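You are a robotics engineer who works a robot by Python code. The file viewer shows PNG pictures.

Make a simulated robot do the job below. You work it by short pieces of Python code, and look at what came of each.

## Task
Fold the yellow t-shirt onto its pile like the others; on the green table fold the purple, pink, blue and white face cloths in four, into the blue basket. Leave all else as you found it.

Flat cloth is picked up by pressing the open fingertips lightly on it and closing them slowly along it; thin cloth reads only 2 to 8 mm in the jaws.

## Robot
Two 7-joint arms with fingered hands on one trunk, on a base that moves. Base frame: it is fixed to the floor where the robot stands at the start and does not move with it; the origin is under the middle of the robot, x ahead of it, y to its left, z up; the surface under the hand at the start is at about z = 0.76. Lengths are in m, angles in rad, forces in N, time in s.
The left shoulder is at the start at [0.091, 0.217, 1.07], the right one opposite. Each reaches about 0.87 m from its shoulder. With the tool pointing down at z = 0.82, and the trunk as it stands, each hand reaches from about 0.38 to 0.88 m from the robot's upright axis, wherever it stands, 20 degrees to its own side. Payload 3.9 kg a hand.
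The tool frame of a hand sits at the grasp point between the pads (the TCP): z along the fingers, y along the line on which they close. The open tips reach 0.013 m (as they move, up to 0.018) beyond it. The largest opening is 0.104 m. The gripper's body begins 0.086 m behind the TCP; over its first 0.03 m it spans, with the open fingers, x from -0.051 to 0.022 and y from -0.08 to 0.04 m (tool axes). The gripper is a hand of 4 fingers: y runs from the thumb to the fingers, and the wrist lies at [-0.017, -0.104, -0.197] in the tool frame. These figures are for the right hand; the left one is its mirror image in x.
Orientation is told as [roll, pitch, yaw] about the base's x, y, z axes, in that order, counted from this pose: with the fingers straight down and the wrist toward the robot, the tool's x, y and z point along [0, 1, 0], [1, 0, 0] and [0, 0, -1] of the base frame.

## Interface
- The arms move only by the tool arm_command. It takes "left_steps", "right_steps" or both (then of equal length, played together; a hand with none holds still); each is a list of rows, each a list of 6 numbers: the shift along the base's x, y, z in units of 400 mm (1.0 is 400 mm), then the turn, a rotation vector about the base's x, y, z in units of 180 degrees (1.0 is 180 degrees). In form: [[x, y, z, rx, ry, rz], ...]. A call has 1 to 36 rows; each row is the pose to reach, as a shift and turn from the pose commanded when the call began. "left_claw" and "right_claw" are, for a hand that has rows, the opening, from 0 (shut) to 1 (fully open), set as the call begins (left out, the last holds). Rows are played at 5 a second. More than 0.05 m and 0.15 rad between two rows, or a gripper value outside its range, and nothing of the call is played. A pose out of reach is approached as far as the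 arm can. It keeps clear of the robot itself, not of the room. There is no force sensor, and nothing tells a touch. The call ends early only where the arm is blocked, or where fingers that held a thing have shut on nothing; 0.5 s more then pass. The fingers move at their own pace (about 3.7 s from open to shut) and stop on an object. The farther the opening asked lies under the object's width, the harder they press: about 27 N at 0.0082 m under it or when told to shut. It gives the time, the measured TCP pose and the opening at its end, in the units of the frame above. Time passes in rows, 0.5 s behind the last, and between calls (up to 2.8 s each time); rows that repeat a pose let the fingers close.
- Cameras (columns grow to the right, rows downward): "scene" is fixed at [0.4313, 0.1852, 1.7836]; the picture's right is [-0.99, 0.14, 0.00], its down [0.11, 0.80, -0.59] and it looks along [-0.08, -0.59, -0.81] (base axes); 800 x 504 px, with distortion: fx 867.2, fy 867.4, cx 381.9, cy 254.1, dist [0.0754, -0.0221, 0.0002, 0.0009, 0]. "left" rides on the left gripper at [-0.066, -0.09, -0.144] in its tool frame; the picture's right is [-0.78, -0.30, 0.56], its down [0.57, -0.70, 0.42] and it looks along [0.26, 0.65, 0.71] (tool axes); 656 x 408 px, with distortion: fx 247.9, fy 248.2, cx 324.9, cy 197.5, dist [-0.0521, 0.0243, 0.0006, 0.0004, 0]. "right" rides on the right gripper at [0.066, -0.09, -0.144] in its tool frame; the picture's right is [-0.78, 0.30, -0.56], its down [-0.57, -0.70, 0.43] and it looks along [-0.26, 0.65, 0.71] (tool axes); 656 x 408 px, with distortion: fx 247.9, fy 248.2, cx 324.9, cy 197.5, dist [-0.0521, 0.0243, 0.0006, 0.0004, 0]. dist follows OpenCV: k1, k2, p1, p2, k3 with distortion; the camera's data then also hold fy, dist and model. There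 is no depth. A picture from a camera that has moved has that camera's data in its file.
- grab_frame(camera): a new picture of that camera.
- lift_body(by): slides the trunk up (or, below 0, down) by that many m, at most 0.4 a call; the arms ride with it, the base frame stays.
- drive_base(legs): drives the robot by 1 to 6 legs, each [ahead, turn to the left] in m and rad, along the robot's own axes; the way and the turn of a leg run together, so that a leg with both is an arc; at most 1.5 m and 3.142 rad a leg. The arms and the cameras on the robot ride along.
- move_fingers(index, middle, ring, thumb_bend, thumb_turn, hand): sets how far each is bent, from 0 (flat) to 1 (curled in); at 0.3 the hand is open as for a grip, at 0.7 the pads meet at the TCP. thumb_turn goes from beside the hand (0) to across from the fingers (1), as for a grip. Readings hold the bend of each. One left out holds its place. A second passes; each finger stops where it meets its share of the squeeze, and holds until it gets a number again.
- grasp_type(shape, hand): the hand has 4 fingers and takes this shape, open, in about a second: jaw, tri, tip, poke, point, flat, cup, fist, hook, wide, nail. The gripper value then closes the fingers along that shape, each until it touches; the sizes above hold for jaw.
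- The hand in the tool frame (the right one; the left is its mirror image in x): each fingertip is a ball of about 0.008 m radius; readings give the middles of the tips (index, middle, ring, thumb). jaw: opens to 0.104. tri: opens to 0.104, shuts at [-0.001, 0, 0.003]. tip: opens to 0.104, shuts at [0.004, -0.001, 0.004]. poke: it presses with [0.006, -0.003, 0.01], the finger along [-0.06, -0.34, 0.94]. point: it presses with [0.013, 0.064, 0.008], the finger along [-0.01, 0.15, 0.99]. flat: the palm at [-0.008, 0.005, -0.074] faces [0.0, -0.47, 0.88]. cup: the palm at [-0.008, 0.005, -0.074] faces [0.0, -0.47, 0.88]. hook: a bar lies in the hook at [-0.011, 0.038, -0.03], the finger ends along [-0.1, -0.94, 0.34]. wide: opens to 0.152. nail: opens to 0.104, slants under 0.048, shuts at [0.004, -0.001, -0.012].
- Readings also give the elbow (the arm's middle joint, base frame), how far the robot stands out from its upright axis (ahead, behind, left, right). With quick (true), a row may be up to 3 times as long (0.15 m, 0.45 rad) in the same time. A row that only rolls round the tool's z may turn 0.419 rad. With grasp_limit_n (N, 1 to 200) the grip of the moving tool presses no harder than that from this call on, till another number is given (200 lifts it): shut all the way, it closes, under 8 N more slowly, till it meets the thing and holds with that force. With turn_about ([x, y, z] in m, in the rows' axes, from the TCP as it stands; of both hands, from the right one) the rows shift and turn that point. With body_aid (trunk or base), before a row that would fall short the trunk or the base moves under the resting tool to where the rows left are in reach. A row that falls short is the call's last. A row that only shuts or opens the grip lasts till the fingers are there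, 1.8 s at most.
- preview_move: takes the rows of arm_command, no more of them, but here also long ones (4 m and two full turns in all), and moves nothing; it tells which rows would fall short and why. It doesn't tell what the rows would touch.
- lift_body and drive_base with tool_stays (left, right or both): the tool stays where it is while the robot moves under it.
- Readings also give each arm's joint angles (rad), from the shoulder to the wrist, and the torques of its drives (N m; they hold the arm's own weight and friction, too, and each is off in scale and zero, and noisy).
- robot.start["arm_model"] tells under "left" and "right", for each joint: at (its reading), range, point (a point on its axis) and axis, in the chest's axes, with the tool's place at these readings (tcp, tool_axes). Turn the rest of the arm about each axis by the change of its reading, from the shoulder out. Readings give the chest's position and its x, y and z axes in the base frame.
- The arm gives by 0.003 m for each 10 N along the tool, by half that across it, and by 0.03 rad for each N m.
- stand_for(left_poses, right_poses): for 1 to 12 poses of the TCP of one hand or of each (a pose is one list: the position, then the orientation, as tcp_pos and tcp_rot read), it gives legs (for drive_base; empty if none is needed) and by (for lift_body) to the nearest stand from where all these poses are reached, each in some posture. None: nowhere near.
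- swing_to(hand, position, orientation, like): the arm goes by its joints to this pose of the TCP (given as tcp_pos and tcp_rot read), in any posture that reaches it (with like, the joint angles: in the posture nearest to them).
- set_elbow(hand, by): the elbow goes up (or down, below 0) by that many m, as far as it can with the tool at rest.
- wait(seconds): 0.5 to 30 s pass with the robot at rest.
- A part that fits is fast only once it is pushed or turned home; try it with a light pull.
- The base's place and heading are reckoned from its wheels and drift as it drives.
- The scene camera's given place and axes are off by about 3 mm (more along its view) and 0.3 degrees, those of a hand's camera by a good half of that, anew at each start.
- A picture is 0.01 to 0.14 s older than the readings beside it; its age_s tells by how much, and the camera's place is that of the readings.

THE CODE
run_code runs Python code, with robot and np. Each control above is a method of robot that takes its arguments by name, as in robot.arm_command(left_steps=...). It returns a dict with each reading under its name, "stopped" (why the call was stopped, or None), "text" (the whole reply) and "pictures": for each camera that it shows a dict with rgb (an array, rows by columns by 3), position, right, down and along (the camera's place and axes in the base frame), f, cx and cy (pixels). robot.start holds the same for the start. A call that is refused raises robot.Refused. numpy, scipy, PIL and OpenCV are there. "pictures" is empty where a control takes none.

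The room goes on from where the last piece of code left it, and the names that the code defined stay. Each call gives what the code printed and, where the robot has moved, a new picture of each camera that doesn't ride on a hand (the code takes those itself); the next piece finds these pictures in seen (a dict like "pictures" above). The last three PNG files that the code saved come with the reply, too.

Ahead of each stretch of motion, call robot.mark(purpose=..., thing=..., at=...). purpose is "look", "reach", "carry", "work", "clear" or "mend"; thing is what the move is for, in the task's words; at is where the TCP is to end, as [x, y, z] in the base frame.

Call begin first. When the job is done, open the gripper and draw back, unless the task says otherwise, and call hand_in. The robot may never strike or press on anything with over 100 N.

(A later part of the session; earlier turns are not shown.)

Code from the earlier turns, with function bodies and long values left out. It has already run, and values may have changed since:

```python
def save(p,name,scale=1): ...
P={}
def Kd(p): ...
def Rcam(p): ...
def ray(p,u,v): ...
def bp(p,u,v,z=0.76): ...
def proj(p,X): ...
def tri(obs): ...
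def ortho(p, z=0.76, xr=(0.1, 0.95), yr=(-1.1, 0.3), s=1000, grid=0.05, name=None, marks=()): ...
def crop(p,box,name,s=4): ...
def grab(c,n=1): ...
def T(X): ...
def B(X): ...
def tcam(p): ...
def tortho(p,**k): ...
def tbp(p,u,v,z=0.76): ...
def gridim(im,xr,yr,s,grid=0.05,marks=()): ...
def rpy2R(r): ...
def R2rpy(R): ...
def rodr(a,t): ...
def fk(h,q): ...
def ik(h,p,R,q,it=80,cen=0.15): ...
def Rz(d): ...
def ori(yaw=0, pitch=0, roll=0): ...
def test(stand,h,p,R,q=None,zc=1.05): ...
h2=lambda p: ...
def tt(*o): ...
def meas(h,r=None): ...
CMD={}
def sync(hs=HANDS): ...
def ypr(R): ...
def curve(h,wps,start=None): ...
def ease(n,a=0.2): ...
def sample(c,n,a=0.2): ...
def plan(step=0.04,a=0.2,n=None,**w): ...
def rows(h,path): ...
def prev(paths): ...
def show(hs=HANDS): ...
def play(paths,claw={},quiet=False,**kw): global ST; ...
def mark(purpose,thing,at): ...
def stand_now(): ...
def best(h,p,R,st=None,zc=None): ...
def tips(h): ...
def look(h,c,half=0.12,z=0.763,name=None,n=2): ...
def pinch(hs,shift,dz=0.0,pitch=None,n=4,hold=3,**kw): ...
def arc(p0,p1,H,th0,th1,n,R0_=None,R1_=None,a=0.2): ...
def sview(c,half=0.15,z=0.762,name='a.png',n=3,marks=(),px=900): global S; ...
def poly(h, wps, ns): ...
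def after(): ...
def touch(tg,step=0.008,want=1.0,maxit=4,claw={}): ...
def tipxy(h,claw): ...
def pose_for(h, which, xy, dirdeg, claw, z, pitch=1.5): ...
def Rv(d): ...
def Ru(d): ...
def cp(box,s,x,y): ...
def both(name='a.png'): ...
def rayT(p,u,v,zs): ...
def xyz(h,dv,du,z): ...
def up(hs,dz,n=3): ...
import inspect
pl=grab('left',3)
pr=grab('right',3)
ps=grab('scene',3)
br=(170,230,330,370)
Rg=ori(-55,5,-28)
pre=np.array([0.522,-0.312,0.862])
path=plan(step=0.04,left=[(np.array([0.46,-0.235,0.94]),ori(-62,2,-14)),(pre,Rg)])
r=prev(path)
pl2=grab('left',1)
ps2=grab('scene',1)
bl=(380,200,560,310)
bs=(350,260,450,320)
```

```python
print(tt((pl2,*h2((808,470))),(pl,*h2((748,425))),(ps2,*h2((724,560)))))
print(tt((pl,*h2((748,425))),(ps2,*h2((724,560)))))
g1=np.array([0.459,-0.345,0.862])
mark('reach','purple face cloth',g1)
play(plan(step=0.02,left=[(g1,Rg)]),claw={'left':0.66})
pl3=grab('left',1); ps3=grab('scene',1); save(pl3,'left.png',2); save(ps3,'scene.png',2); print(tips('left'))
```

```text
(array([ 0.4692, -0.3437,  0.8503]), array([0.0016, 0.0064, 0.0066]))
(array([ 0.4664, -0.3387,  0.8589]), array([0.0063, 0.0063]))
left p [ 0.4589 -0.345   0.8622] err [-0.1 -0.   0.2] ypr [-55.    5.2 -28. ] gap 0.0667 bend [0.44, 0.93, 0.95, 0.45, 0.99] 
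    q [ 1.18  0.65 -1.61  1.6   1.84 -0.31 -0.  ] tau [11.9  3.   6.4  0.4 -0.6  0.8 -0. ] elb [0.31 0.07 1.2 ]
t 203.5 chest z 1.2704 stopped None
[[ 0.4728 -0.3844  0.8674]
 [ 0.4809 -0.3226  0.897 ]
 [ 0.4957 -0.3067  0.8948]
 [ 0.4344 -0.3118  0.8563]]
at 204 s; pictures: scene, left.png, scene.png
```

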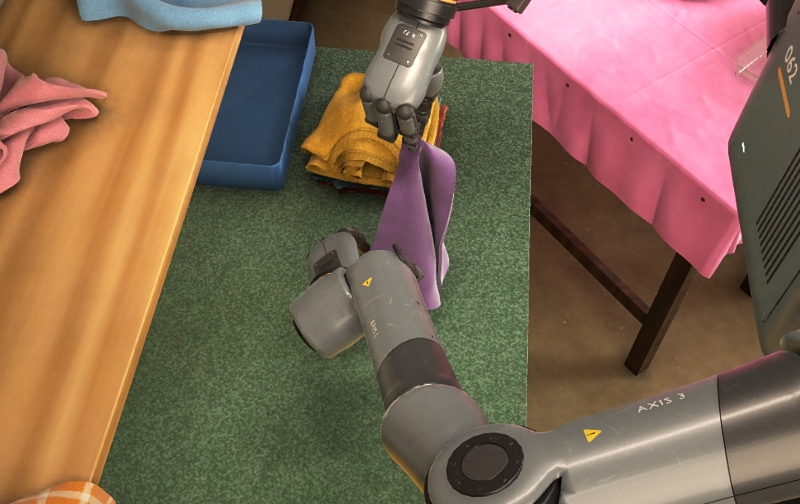

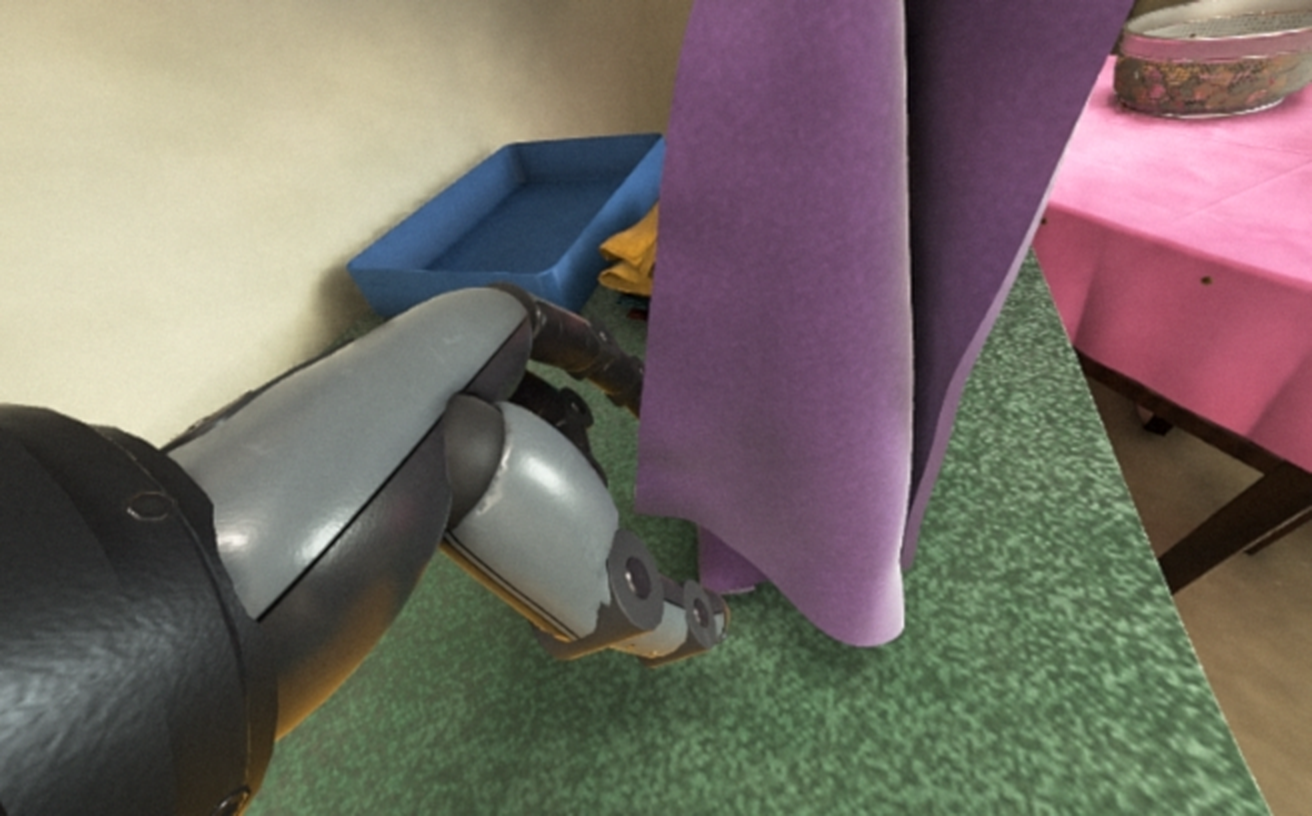

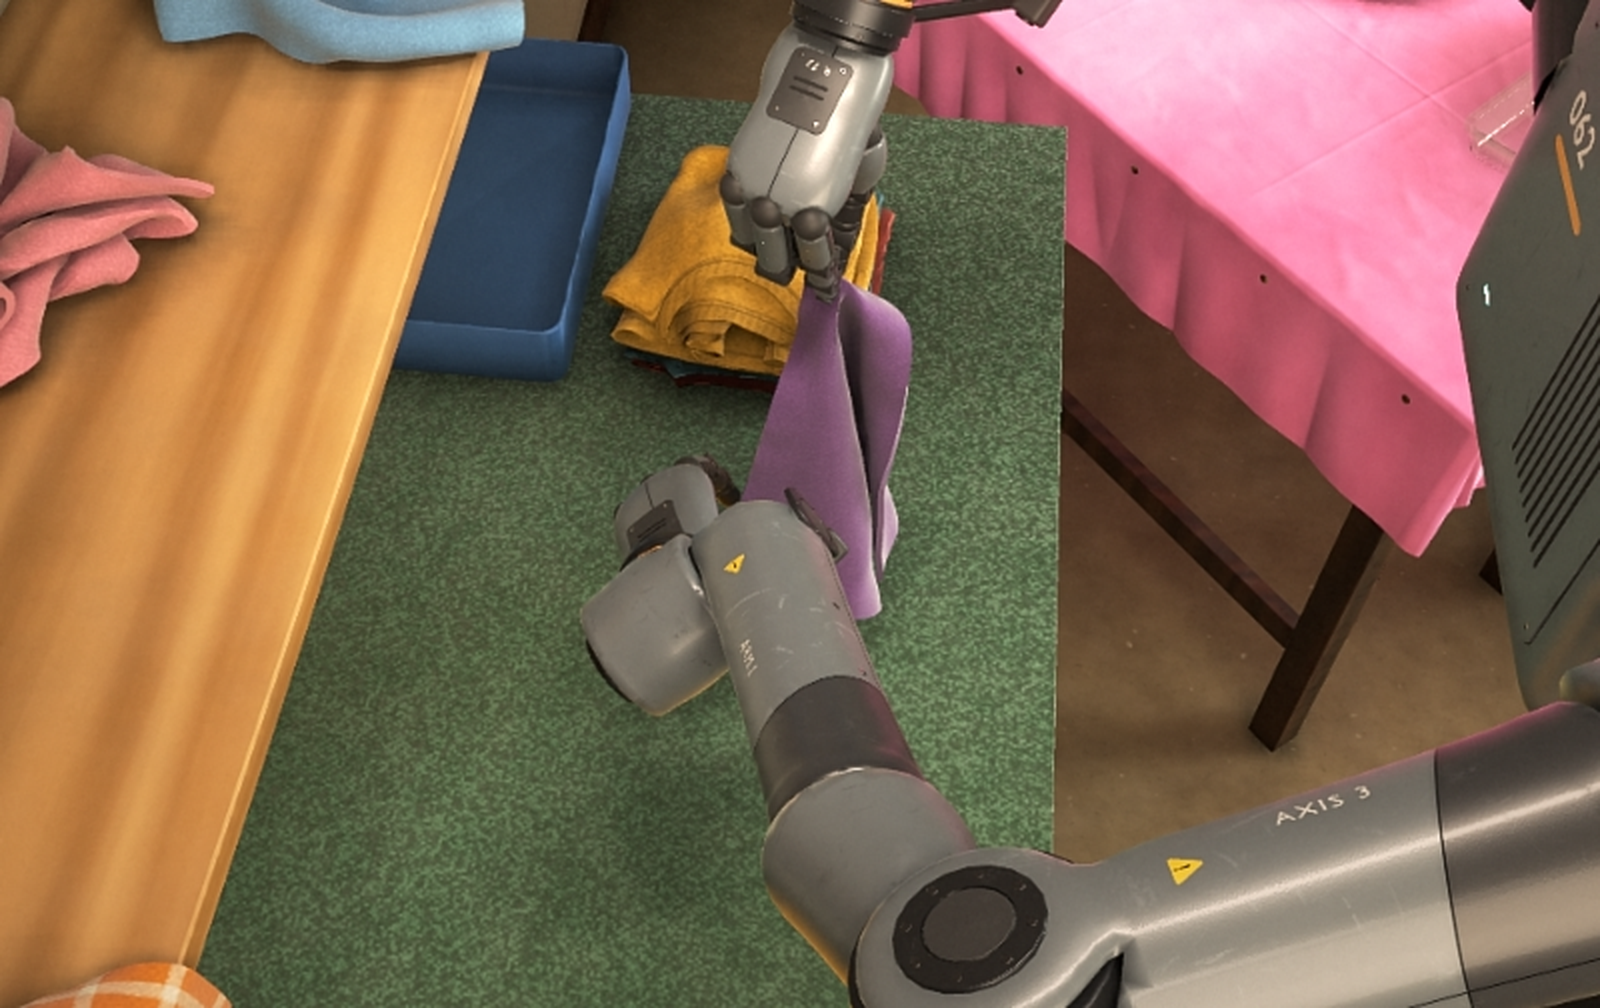

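```python
c=tt((pl2,*h2((808,470))),(pl3,*h2((637,512))));print(c)
print(tt((pl2,*h2((870,482))),(pl3,*h2((697,521)))))
print(tt((pl2,*h2((1060,599))),(pl3,*h2((875,646)))))
print(tt((pl2,*h2((840,562))),(pl3,*h2((703,595)))))
p,R=meas('left'); print('shut point',p+R@np.array([-0.004,-0.001,0.004]))
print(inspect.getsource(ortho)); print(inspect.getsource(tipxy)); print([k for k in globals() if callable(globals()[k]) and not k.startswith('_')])
```

```text
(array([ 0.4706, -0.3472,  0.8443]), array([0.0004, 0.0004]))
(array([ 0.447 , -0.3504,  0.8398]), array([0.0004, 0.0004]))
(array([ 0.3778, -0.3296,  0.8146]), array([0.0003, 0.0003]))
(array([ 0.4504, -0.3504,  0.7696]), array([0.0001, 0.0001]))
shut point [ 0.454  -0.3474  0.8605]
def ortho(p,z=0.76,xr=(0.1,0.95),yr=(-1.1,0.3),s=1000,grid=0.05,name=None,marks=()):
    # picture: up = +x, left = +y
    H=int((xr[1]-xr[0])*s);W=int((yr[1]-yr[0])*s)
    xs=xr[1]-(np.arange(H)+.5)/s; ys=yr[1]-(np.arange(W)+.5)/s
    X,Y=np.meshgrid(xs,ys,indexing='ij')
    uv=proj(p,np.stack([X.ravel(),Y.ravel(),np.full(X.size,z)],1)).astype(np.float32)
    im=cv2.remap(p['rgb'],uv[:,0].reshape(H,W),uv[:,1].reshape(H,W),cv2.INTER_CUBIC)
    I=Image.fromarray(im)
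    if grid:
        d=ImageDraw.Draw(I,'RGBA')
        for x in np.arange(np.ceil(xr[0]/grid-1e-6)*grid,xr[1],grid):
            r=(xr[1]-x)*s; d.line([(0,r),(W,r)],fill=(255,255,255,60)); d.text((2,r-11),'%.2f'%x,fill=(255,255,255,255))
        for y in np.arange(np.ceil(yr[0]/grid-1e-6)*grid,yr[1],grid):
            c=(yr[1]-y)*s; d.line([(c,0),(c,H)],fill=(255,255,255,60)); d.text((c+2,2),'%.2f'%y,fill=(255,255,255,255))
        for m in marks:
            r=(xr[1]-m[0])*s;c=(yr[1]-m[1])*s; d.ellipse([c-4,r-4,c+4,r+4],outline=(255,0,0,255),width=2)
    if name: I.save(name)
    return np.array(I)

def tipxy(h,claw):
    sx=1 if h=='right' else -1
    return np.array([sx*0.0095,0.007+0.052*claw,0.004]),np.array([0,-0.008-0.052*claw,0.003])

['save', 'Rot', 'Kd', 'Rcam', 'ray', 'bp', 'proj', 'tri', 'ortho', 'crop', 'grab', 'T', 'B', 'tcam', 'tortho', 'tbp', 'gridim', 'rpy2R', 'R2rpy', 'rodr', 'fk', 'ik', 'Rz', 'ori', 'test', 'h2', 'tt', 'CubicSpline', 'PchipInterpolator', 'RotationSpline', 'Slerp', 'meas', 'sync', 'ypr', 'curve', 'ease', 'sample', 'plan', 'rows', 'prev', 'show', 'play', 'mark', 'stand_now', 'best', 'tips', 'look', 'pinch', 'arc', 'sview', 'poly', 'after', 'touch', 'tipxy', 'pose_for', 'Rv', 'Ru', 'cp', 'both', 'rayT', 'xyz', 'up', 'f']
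at 204 s; pictures: none, as the robot has not moved
```

```python
g2=np.array([0.453,-0.348,0.865])
mark('reach','purple face cloth',g2)
play({'left':poly('left',[(g2,Rg),(g2,Rg)],[3,5])},claw={'left':0.0},grasp_limit_n=10)
pl4=grab('left',1); save(pl4,'left.png',2); print(tips('left'))
```

```text
left p [ 0.4525 -0.3477  0.8651] err [-0.5  0.3  0.1] ypr [-55.    5.2 -28. ] gap 0.0168 bend [0.66, 0.93, 0.95, 0.6, 1.0] 
    q [ 1.21  0.65 -1.65  1.63  1.81 -0.28  0.05] tau [11.4  2.6  5.9  0.9 -0.7  1.1  0.1] elb [0.32 0.07 1.21]
t 205.6 chest z 1.2704 stopped None
[[ 0.4519 -0.3629  0.8655]
 [ 0.4745 -0.3253  0.8999]
 [ 0.4893 -0.3094  0.8977]
 [ 0.4393 -0.3311  0.8609]]
at 206 s; pictures: scene, left.png
```

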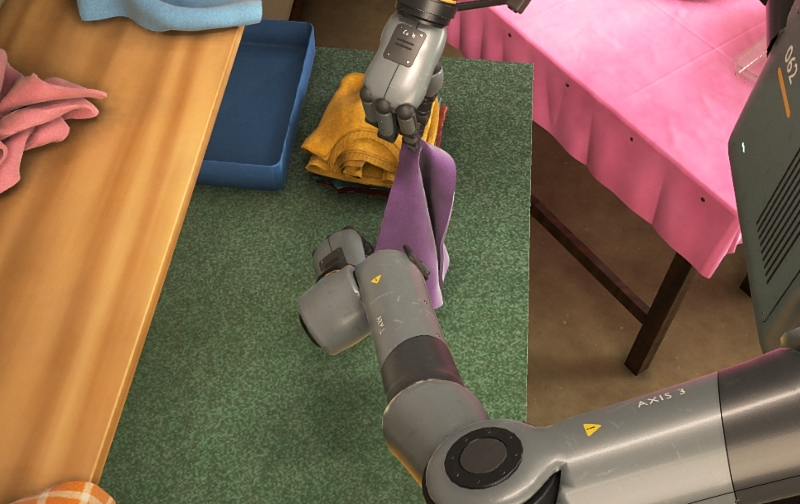

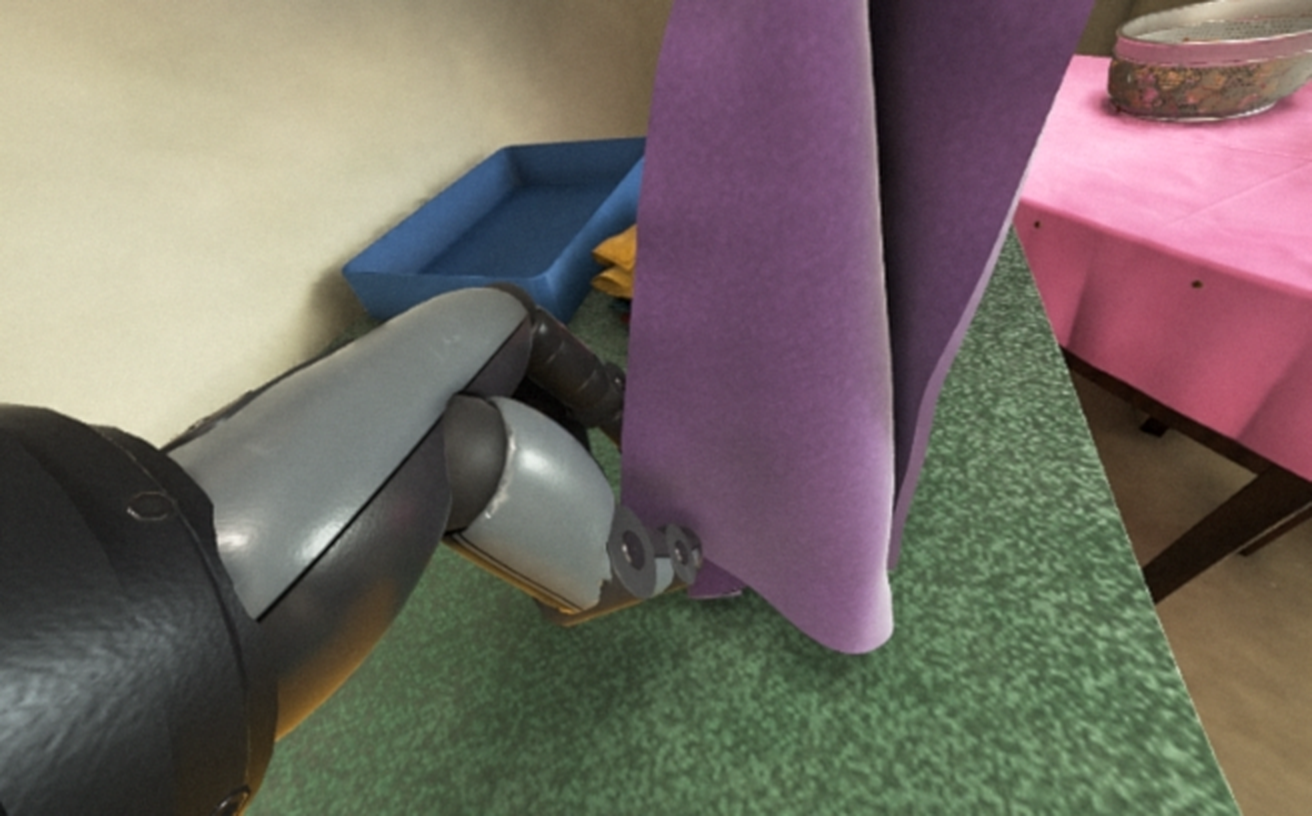

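```python
r=robot.grab_frame(camera='left'); print(r.keys()); print(r['text'][:900])
save(r['pictures']['left'],'left.png',2)
```

```text
dict_keys(['stopped', 'text', 'taken', 'pictures'])
taken
at 207 s; pictures: left.png
```

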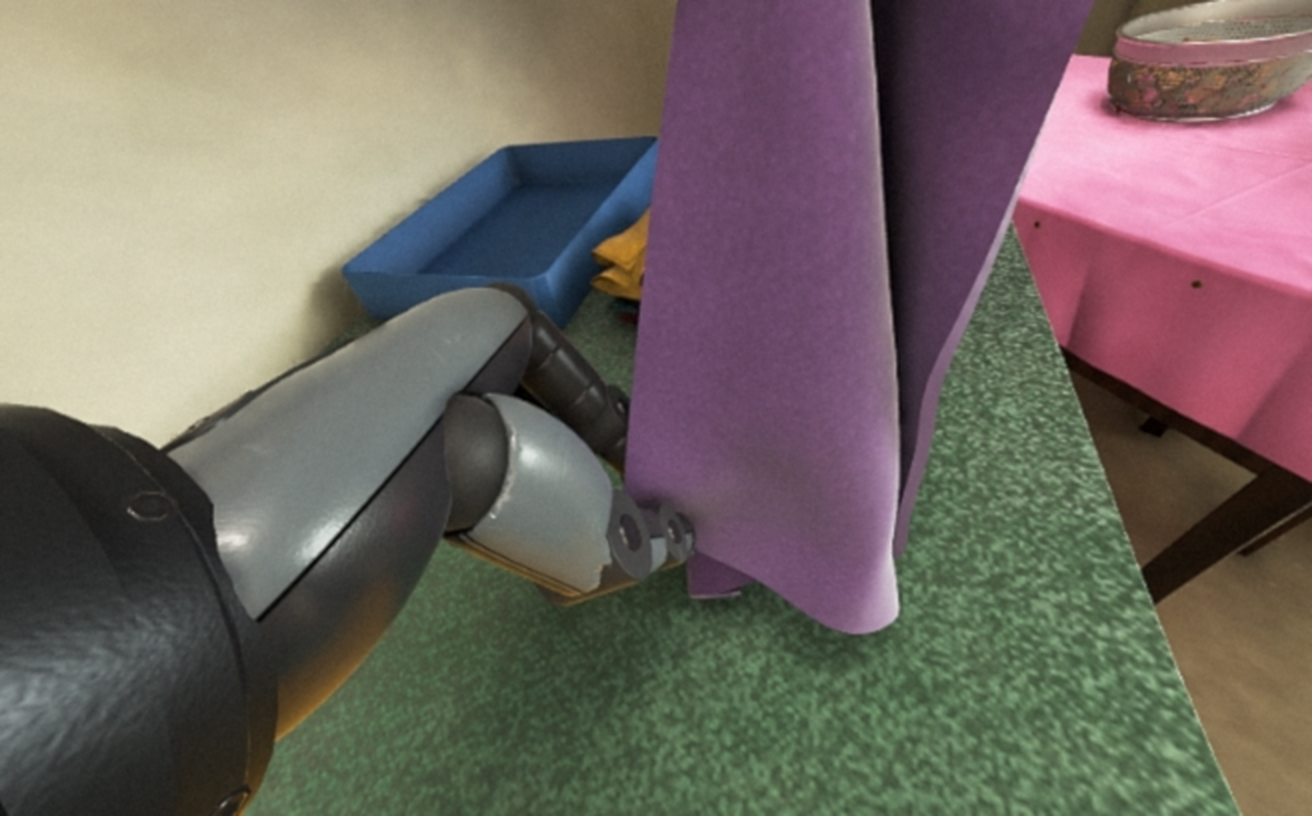

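```python
Lf=np.array([0.37,-0.213,1.064]); Rf=np.array([0.37,-0.403,1.064])
path=plan(step=0.025,left=[(np.array([0.425,-0.265,0.935]),ori(-38,3,-12)),(Lf,ori(-12,0,8))],right=[(Rf,CMD['right'][1])])
print([round(np.linalg.norm(a[0]-b[0]),3) for a,b in zip(path['left'],path['right'])])
r=prev(path)
if 'every row' in r['text']:
    mark('work','purple face cloth',Lf)
    play(path)
    pl=grab('left'); ps=grab('scene'); pr=grab('right')
    save(pl,'left.png',2); save(ps,'scene.png',2); save(pr,'right.png',2)
```

```text
[np.float64(0.209), np.float64(0.206), np.float64(0.203), np.float64(0.199), np.float64(0.196), np.float64(0.194), np.float64(0.191), np.float64(0.188), np.float64(0.186), np.float64(0.185), np.float64(0.184), np.float64(0.185), np.float64(0.186), np.float64(0.187), np.float64(0.188), np.float64(0.189), np.float64(0.19)]
preview 17 rows: every row is in reach
left fingertips at the last pose, as now bent (base frame): [[0.303, -0.305, 1.06], [0.304, -0.294, 1.116], [0.308, -0.276, 1.127], [0.293, -0.292, 1.061]]
right fingertips at the last pose, as now bent (base frame): [[0.251, -0.481, 1.062], [0.265, -0.491, 1.121], [0.277, -0.505, 1.128], [0.245, -0.498, 1.061]]
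left p [ 0.3699 -0.2122  1.0639] err [-0.1  0.8 -0.1] ypr [-12.2   0.1   7.7] gap 0.0 bend [0.71, 1.0, 1.0, 0.69, 1.0] 
    q [ 0.64  0.64 -0.98  2.51  0.3  -1.97  1.12] tau [ 8.   1.2  4.2  2.4 -1.8  0.4 -0. ] elb [0.23 0.1  1.09]
right p [ 0.3702 -0.4028  1.0641] err [0.2 0.2 0.1] ypr [64.9  0.2  0.2] gap 0.001 bend [0.72, 1.0, 1.0, 0.61, 1.0] 
    q [ 0.13  0.67 -0.07  2.51  1.19 -1.69 -0.21] tau [ 9.3  3.5  5.6  2.9 -0.3  0.8 -0.1] elb [ 0.1  -0.65  1.05]
t 211.1 chest z 1.2704 stopped None
at 212 s; pictures: scene, left.png, scene.png, right.png
```

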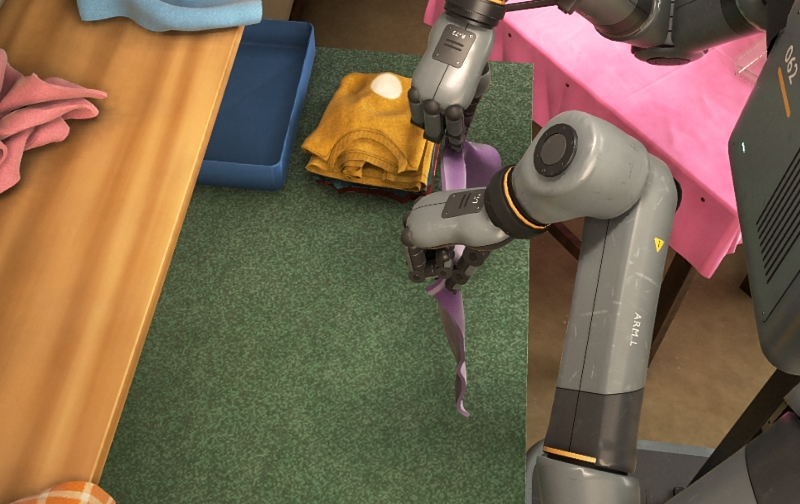

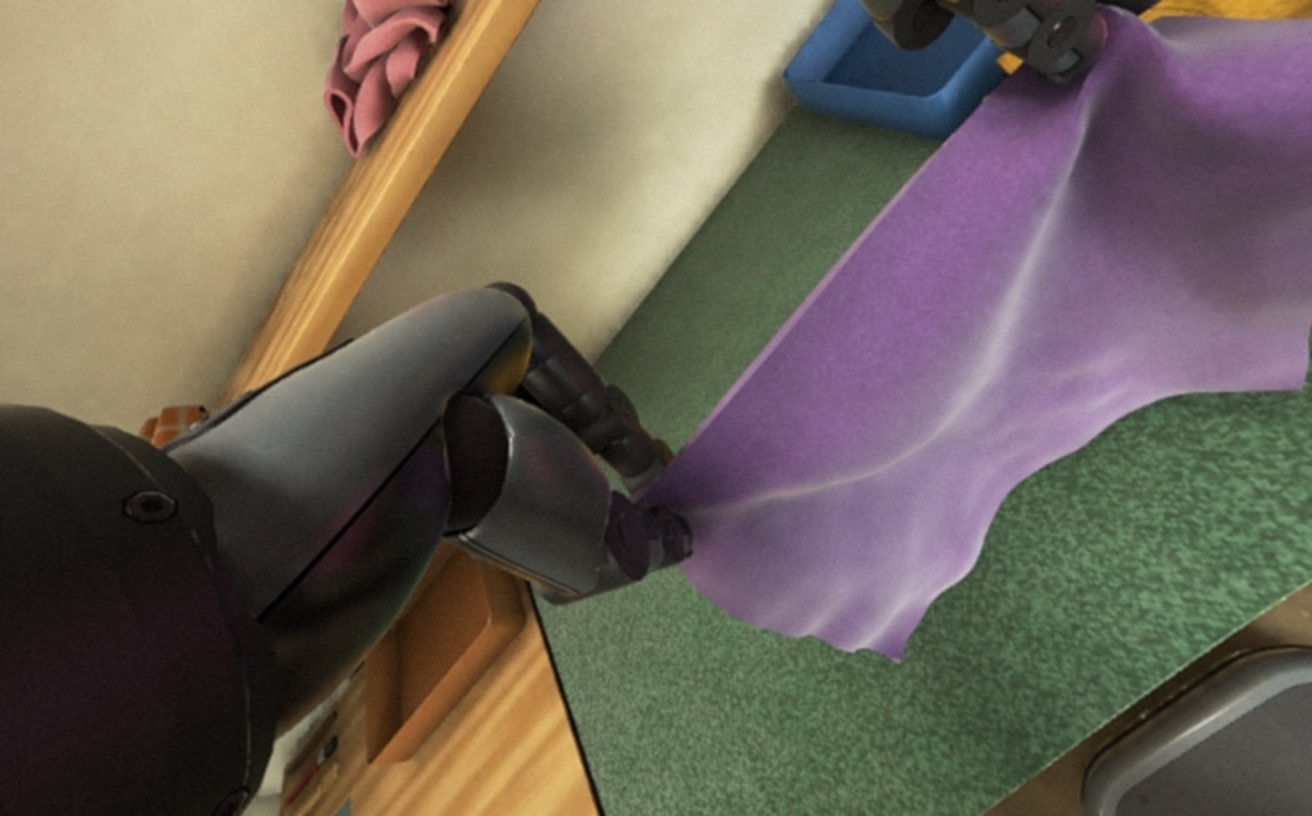

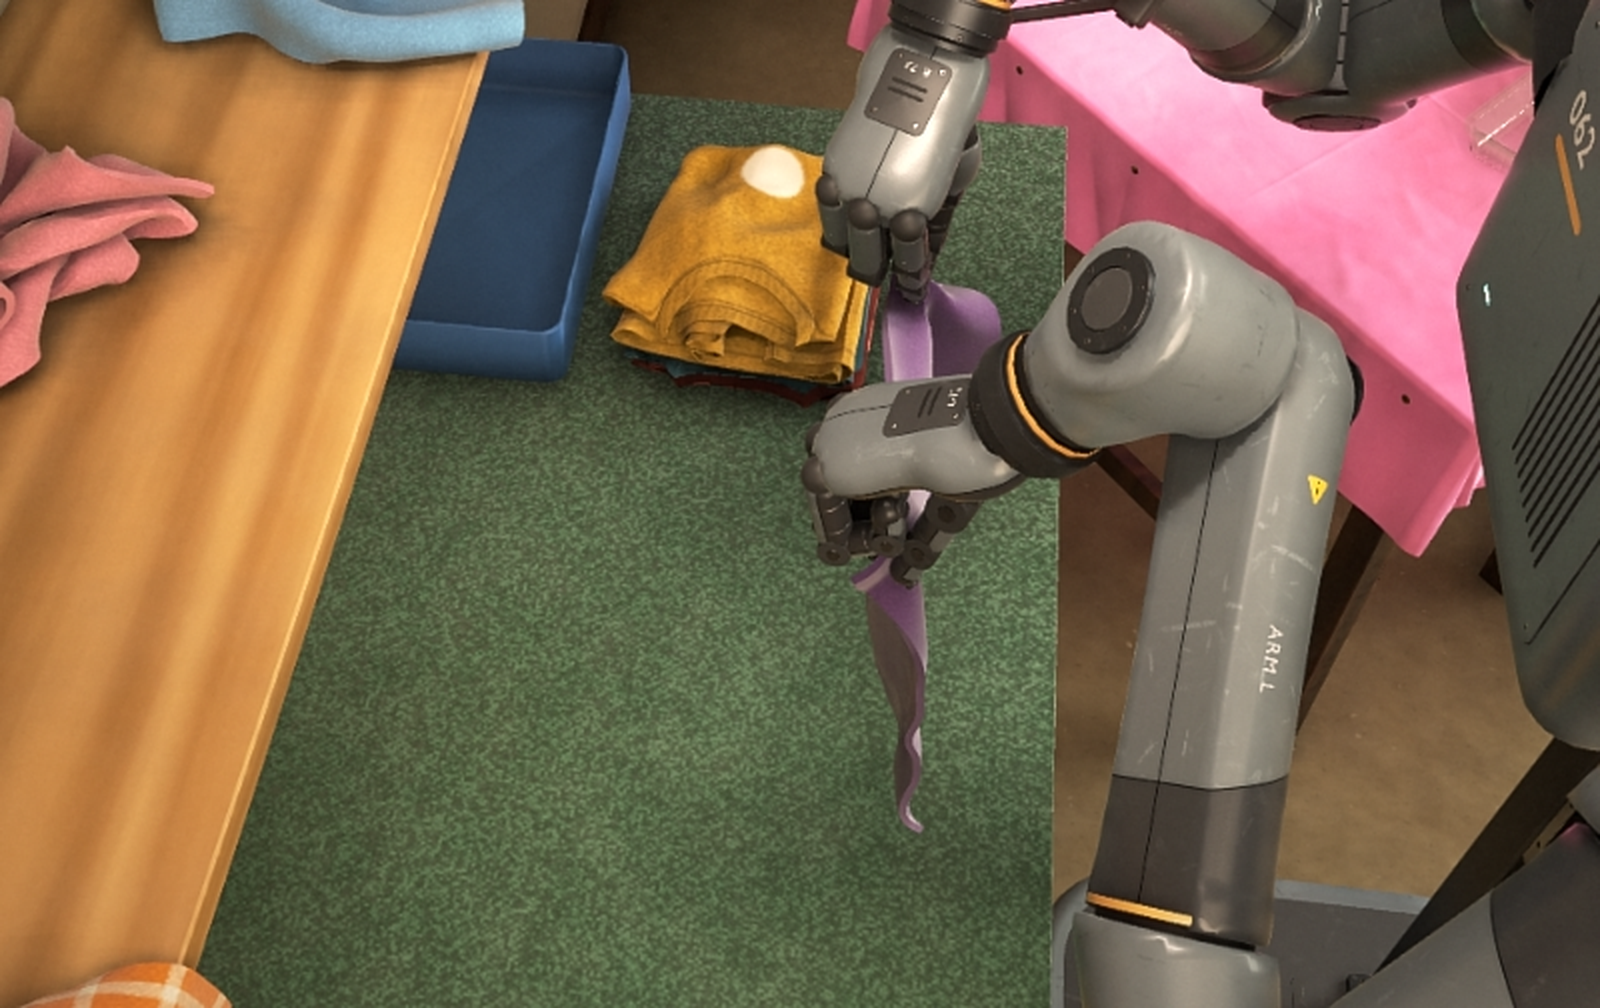

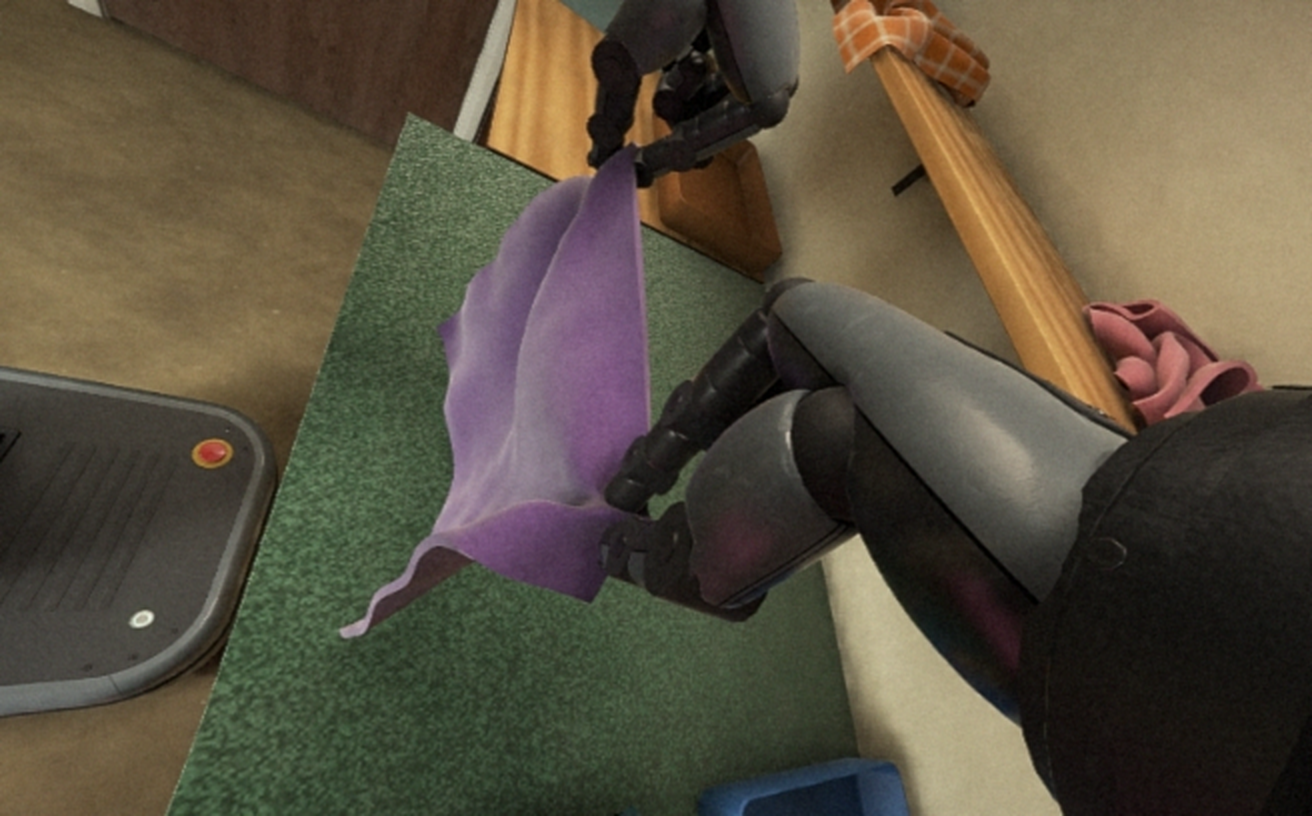

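```python
pl=grab('left'); pr=grab('right'); ps=grab('scene')
save(pl,'left.png',2); save(pr,'right.png',2)
print(tt((P.get('x',pl),*h2((900,660))),(pr,*h2((440,328))),(ps,*h2((920,830)))))
print(tt((pl,*h2((1303,388))),(pr,*h2((345,633)))))
print(tips('left'),tips('right'))
```

```text
(array([ 0.3266, -0.1845,  0.8228]), array([0.0066, 0.0029, 0.0046]))
(array([ 0.3005, -0.4304,  0.8169]), array([0.0024, 0.0024]))
[[ 0.3682 -0.2195  1.0601]
 [ 0.3687 -0.209   1.1216]
 [ 0.3688 -0.1898  1.1323]
 [ 0.3565 -0.2074  1.0609]] [[ 0.3632 -0.4034  1.0621]
 [ 0.3799 -0.4101  1.1211]
 [ 0.3958 -0.4206  1.1276]
 [ 0.3616 -0.4211  1.0605]]
at 214 s; pictures: left.png, right.png
```

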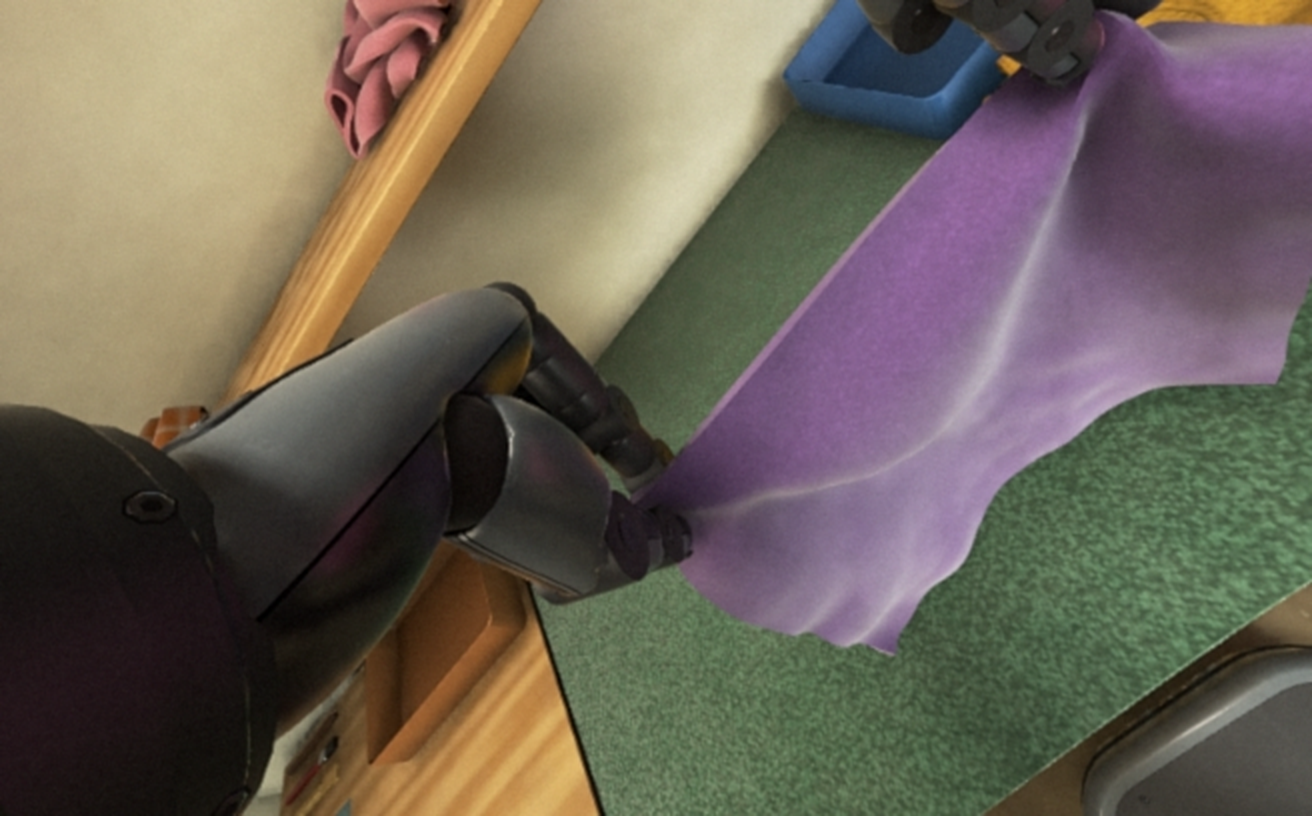

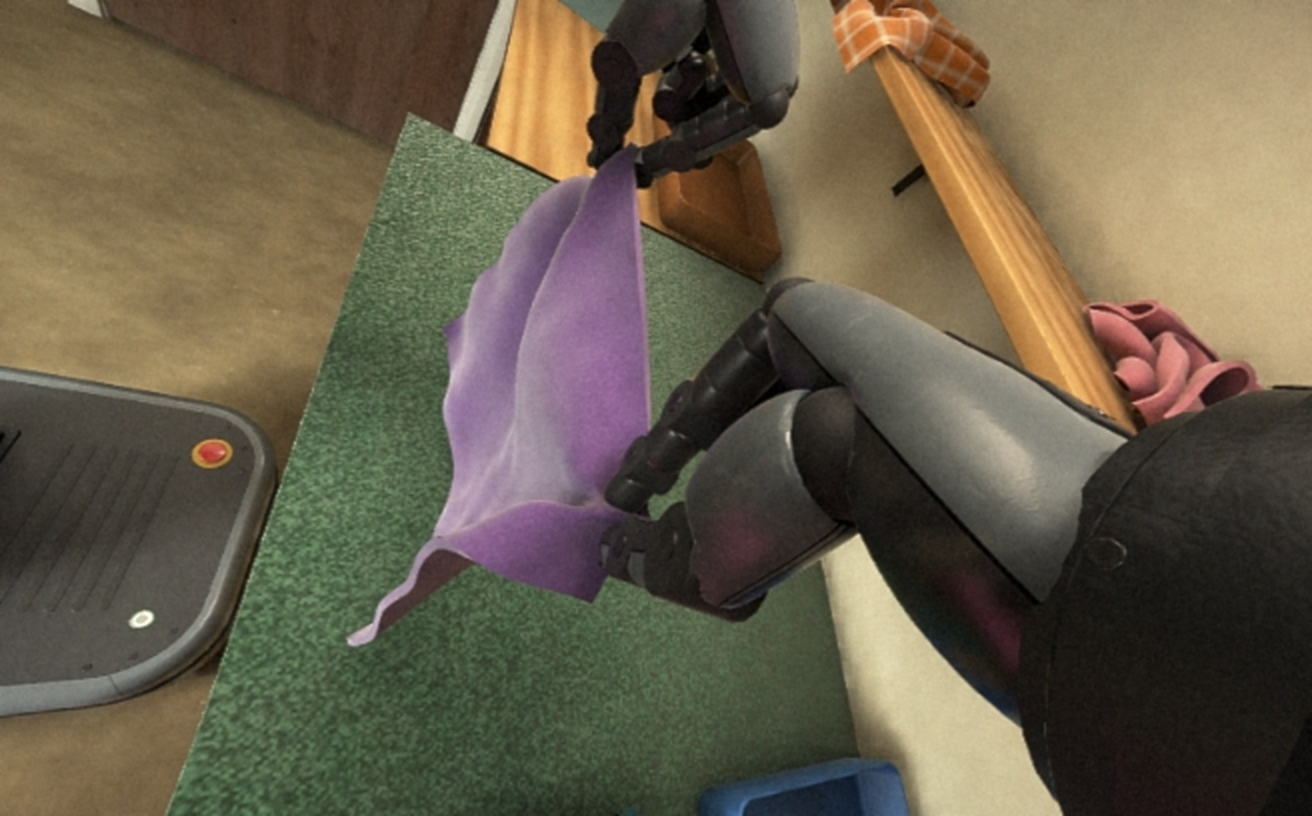

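```python
RL=ori(-8,0,4); RR=CMD['right'][1]
def two(v,z,uL=-0.208,uR=-0.403,RL=RL,RR=RR): return (np.array([v,uL,z]),RL),(np.array([v,uR,z]),RR)
w=[two(0.395,1.005,uL=-0.211),two(0.48,0.925),two(0.565,0.855)]
path=plan(step=0.022,left=[a[0] for a in w],right=[a[1] for a in w])
r=prev(path)
if 'every row' in r['text']:
    mark('work','purple face cloth',w[-1][1][0])
    play(path)
    look('left',(0.47,-0.30),0.18); look('right',(0.47,-0.30),0.18); sview((0.47,-0.30),0.2)
```

```text
preview 16 rows: every row is in reach
left fingertips at the last pose, as now bent (base frame): [[0.492, -0.349, 0.852], [0.496, -0.335, 0.913], [0.5, -0.317, 0.922], [0.483, -0.336, 0.852]]
right fingertips at the last pose, as now bent (base frame): [[0.44, -0.529, 0.853], [0.454, -0.54, 0.912], [0.466, -0.554, 0.919], [0.433, -0.546, 0.852]]
left p [ 0.5649 -0.2081  0.8555] err [-0.1 -0.1  0.5] ypr [-7.8  0.1  4. ] gap 0.0 bend [0.71, 1.0, 1.0, 0.69, 1.0] 
    q [ 0.66  0.53 -1.08  1.59  0.23 -1.15  1.08] tau [ 9.8  1.   4.9  3.6 -1.9  0.4  0.1] elb [0.23 0.07 1.08]
right p [ 0.5651 -0.4029  0.8552] err [0.1 0.1 0.2] ypr [65.2 -0.2  0.1] gap 0.001 bend [0.72, 1.0, 1.0, 0.61, 1.0] 
    q [ 0.47  0.48 -0.4   1.47  1.04 -1.23 -0.74] tau [15.3  2.9  6.6  5.6 -0.2  0.7 -0.1] elb [ 0.19 -0.58  1.05]
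t 218.1 chest z 1.2706 stopped None
at 218 s; pictures: scene, left.png, right.png, a.png
```

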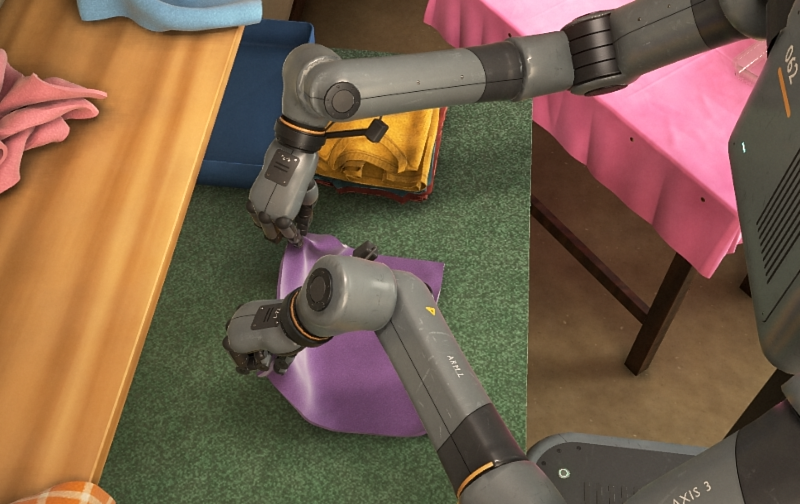

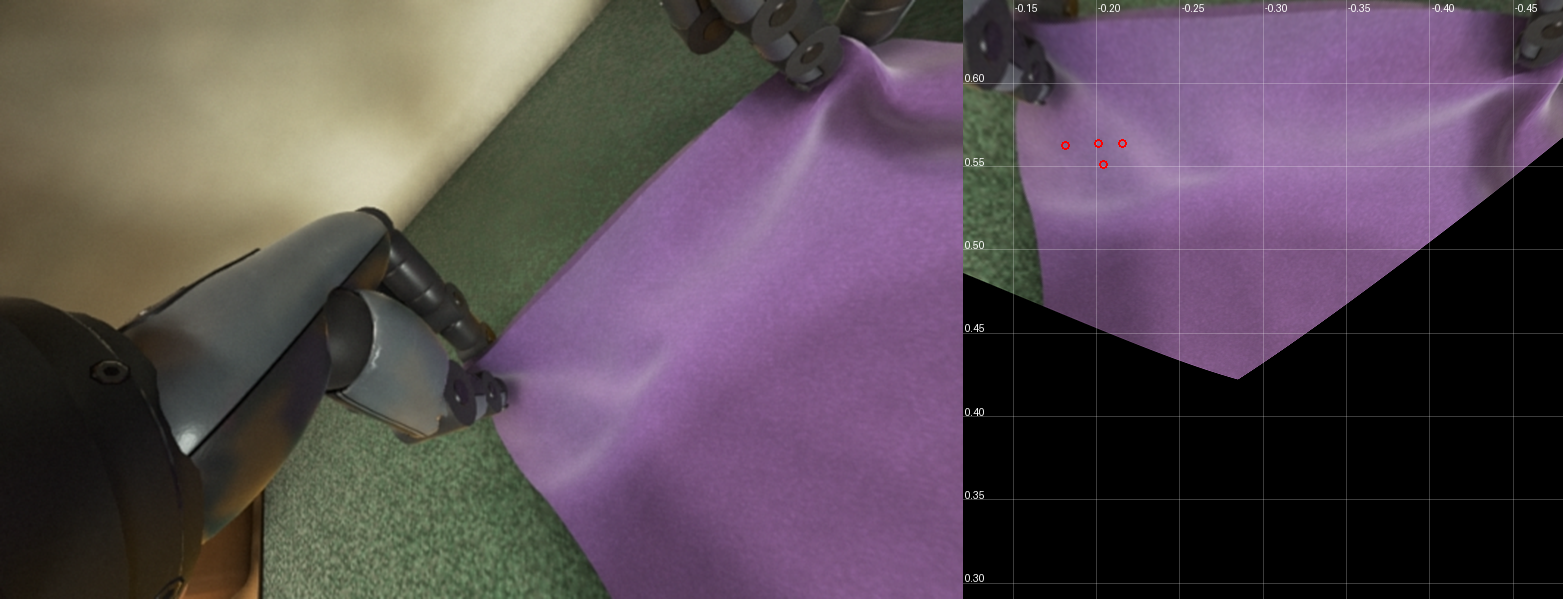

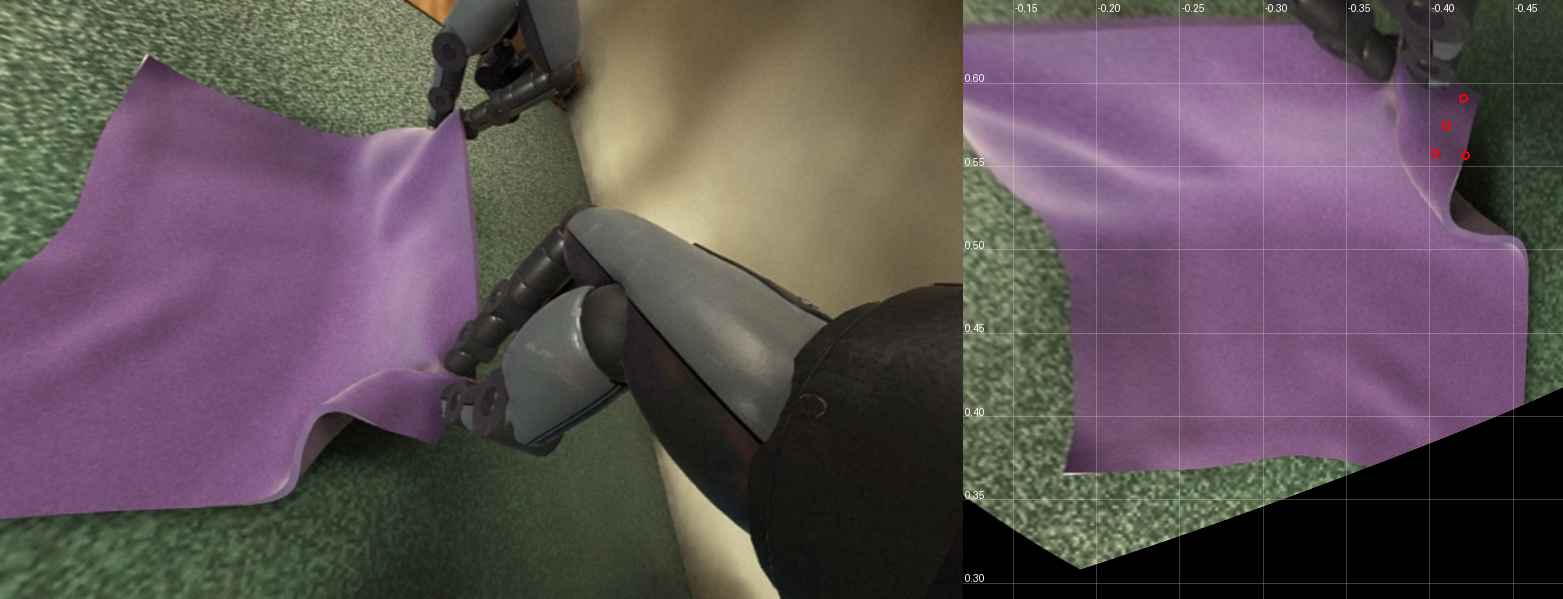

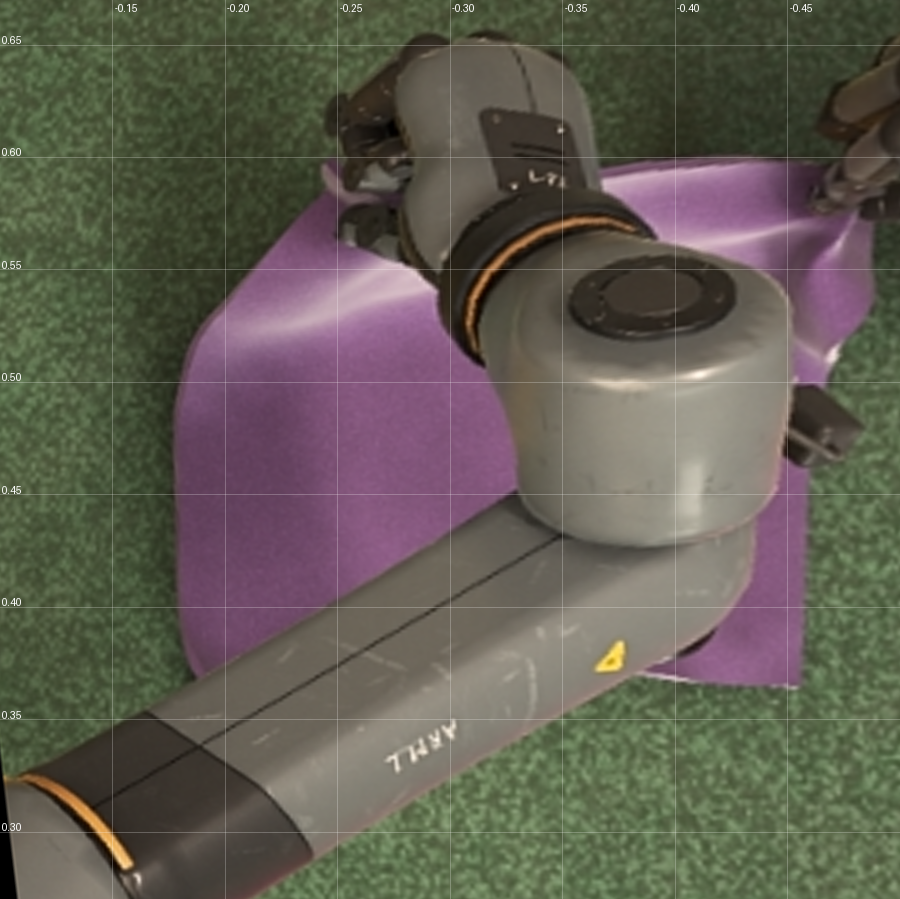

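```python
RL2=ori(8,3,0); RR2=ori(70,2,0)
w=[two(0.505,0.866,uL=-0.206,uR=-0.402,RL=ori(-2,1,2),RR=ori(67,1,0)),two(0.445,0.828,uL=-0.204,uR=-0.401,RL=ori(4,2,1),RR=ori(69,2,0)),two(0.396,0.787,uL=-0.202,uR=-0.400,RL=RL2,RR=RR2)]
path=plan(step=0.018,left=[a[0] for a in w],right=[a[1] for a in w])
r=prev(path)
if 'every row' in r['text']:
    mark('work','purple face cloth',w[-1][1][0])
    play(path)
    look('left',(0.43,-0.28),0.15); look('right',(0.43,-0.36),0.15); sview((0.45,-0.32),0.2)
```

```text
preview 14 rows: every row is in reach
left fingertips at the last pose, as now bent (base frame): [[0.332, -0.301, 0.784], [0.329, -0.283, 0.844], [0.328, -0.264, 0.852], [0.319, -0.291, 0.784]]
right fingertips at the last pose, as now bent (base frame): [[0.277, -0.485, 0.785], [0.29, -0.495, 0.844], [0.304, -0.509, 0.851], [0.272, -0.502, 0.783]]
left p [ 0.3961 -0.2023  0.7867] err [ 0.1 -0.3 -0.3] ypr [8.  3.  0.2] gap 0.0 bend [0.71, 1.0, 1.0, 0.68, 1.0] 
    q [ 0.26  0.58 -1.23  1.86 -0.28 -1.33  1.56] tau [ 5.7 -0.   3.1  4.8 -2.  -0.   0.1] elb [0.12 0.1  1.02]
right p [ 0.3964 -0.3998  0.787 ] err [0.4 0.2 0. ] ypr [70.   1.9 -0.2] gap 0.001 bend [0.72, 1.0, 1.0, 0.61, 1.0] 
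    q [-0.05  0.56 -0.42  1.93  0.96 -1.11 -0.81] tau [ 7.9  2.7  5.5  5.8 -0.1  0.3 -0.1] elb [ 0.04 -0.62  1.02]
t 221.5 chest z 1.2706 stopped None
at 222 s; pictures: scene, left.png, right.png, a.png
```

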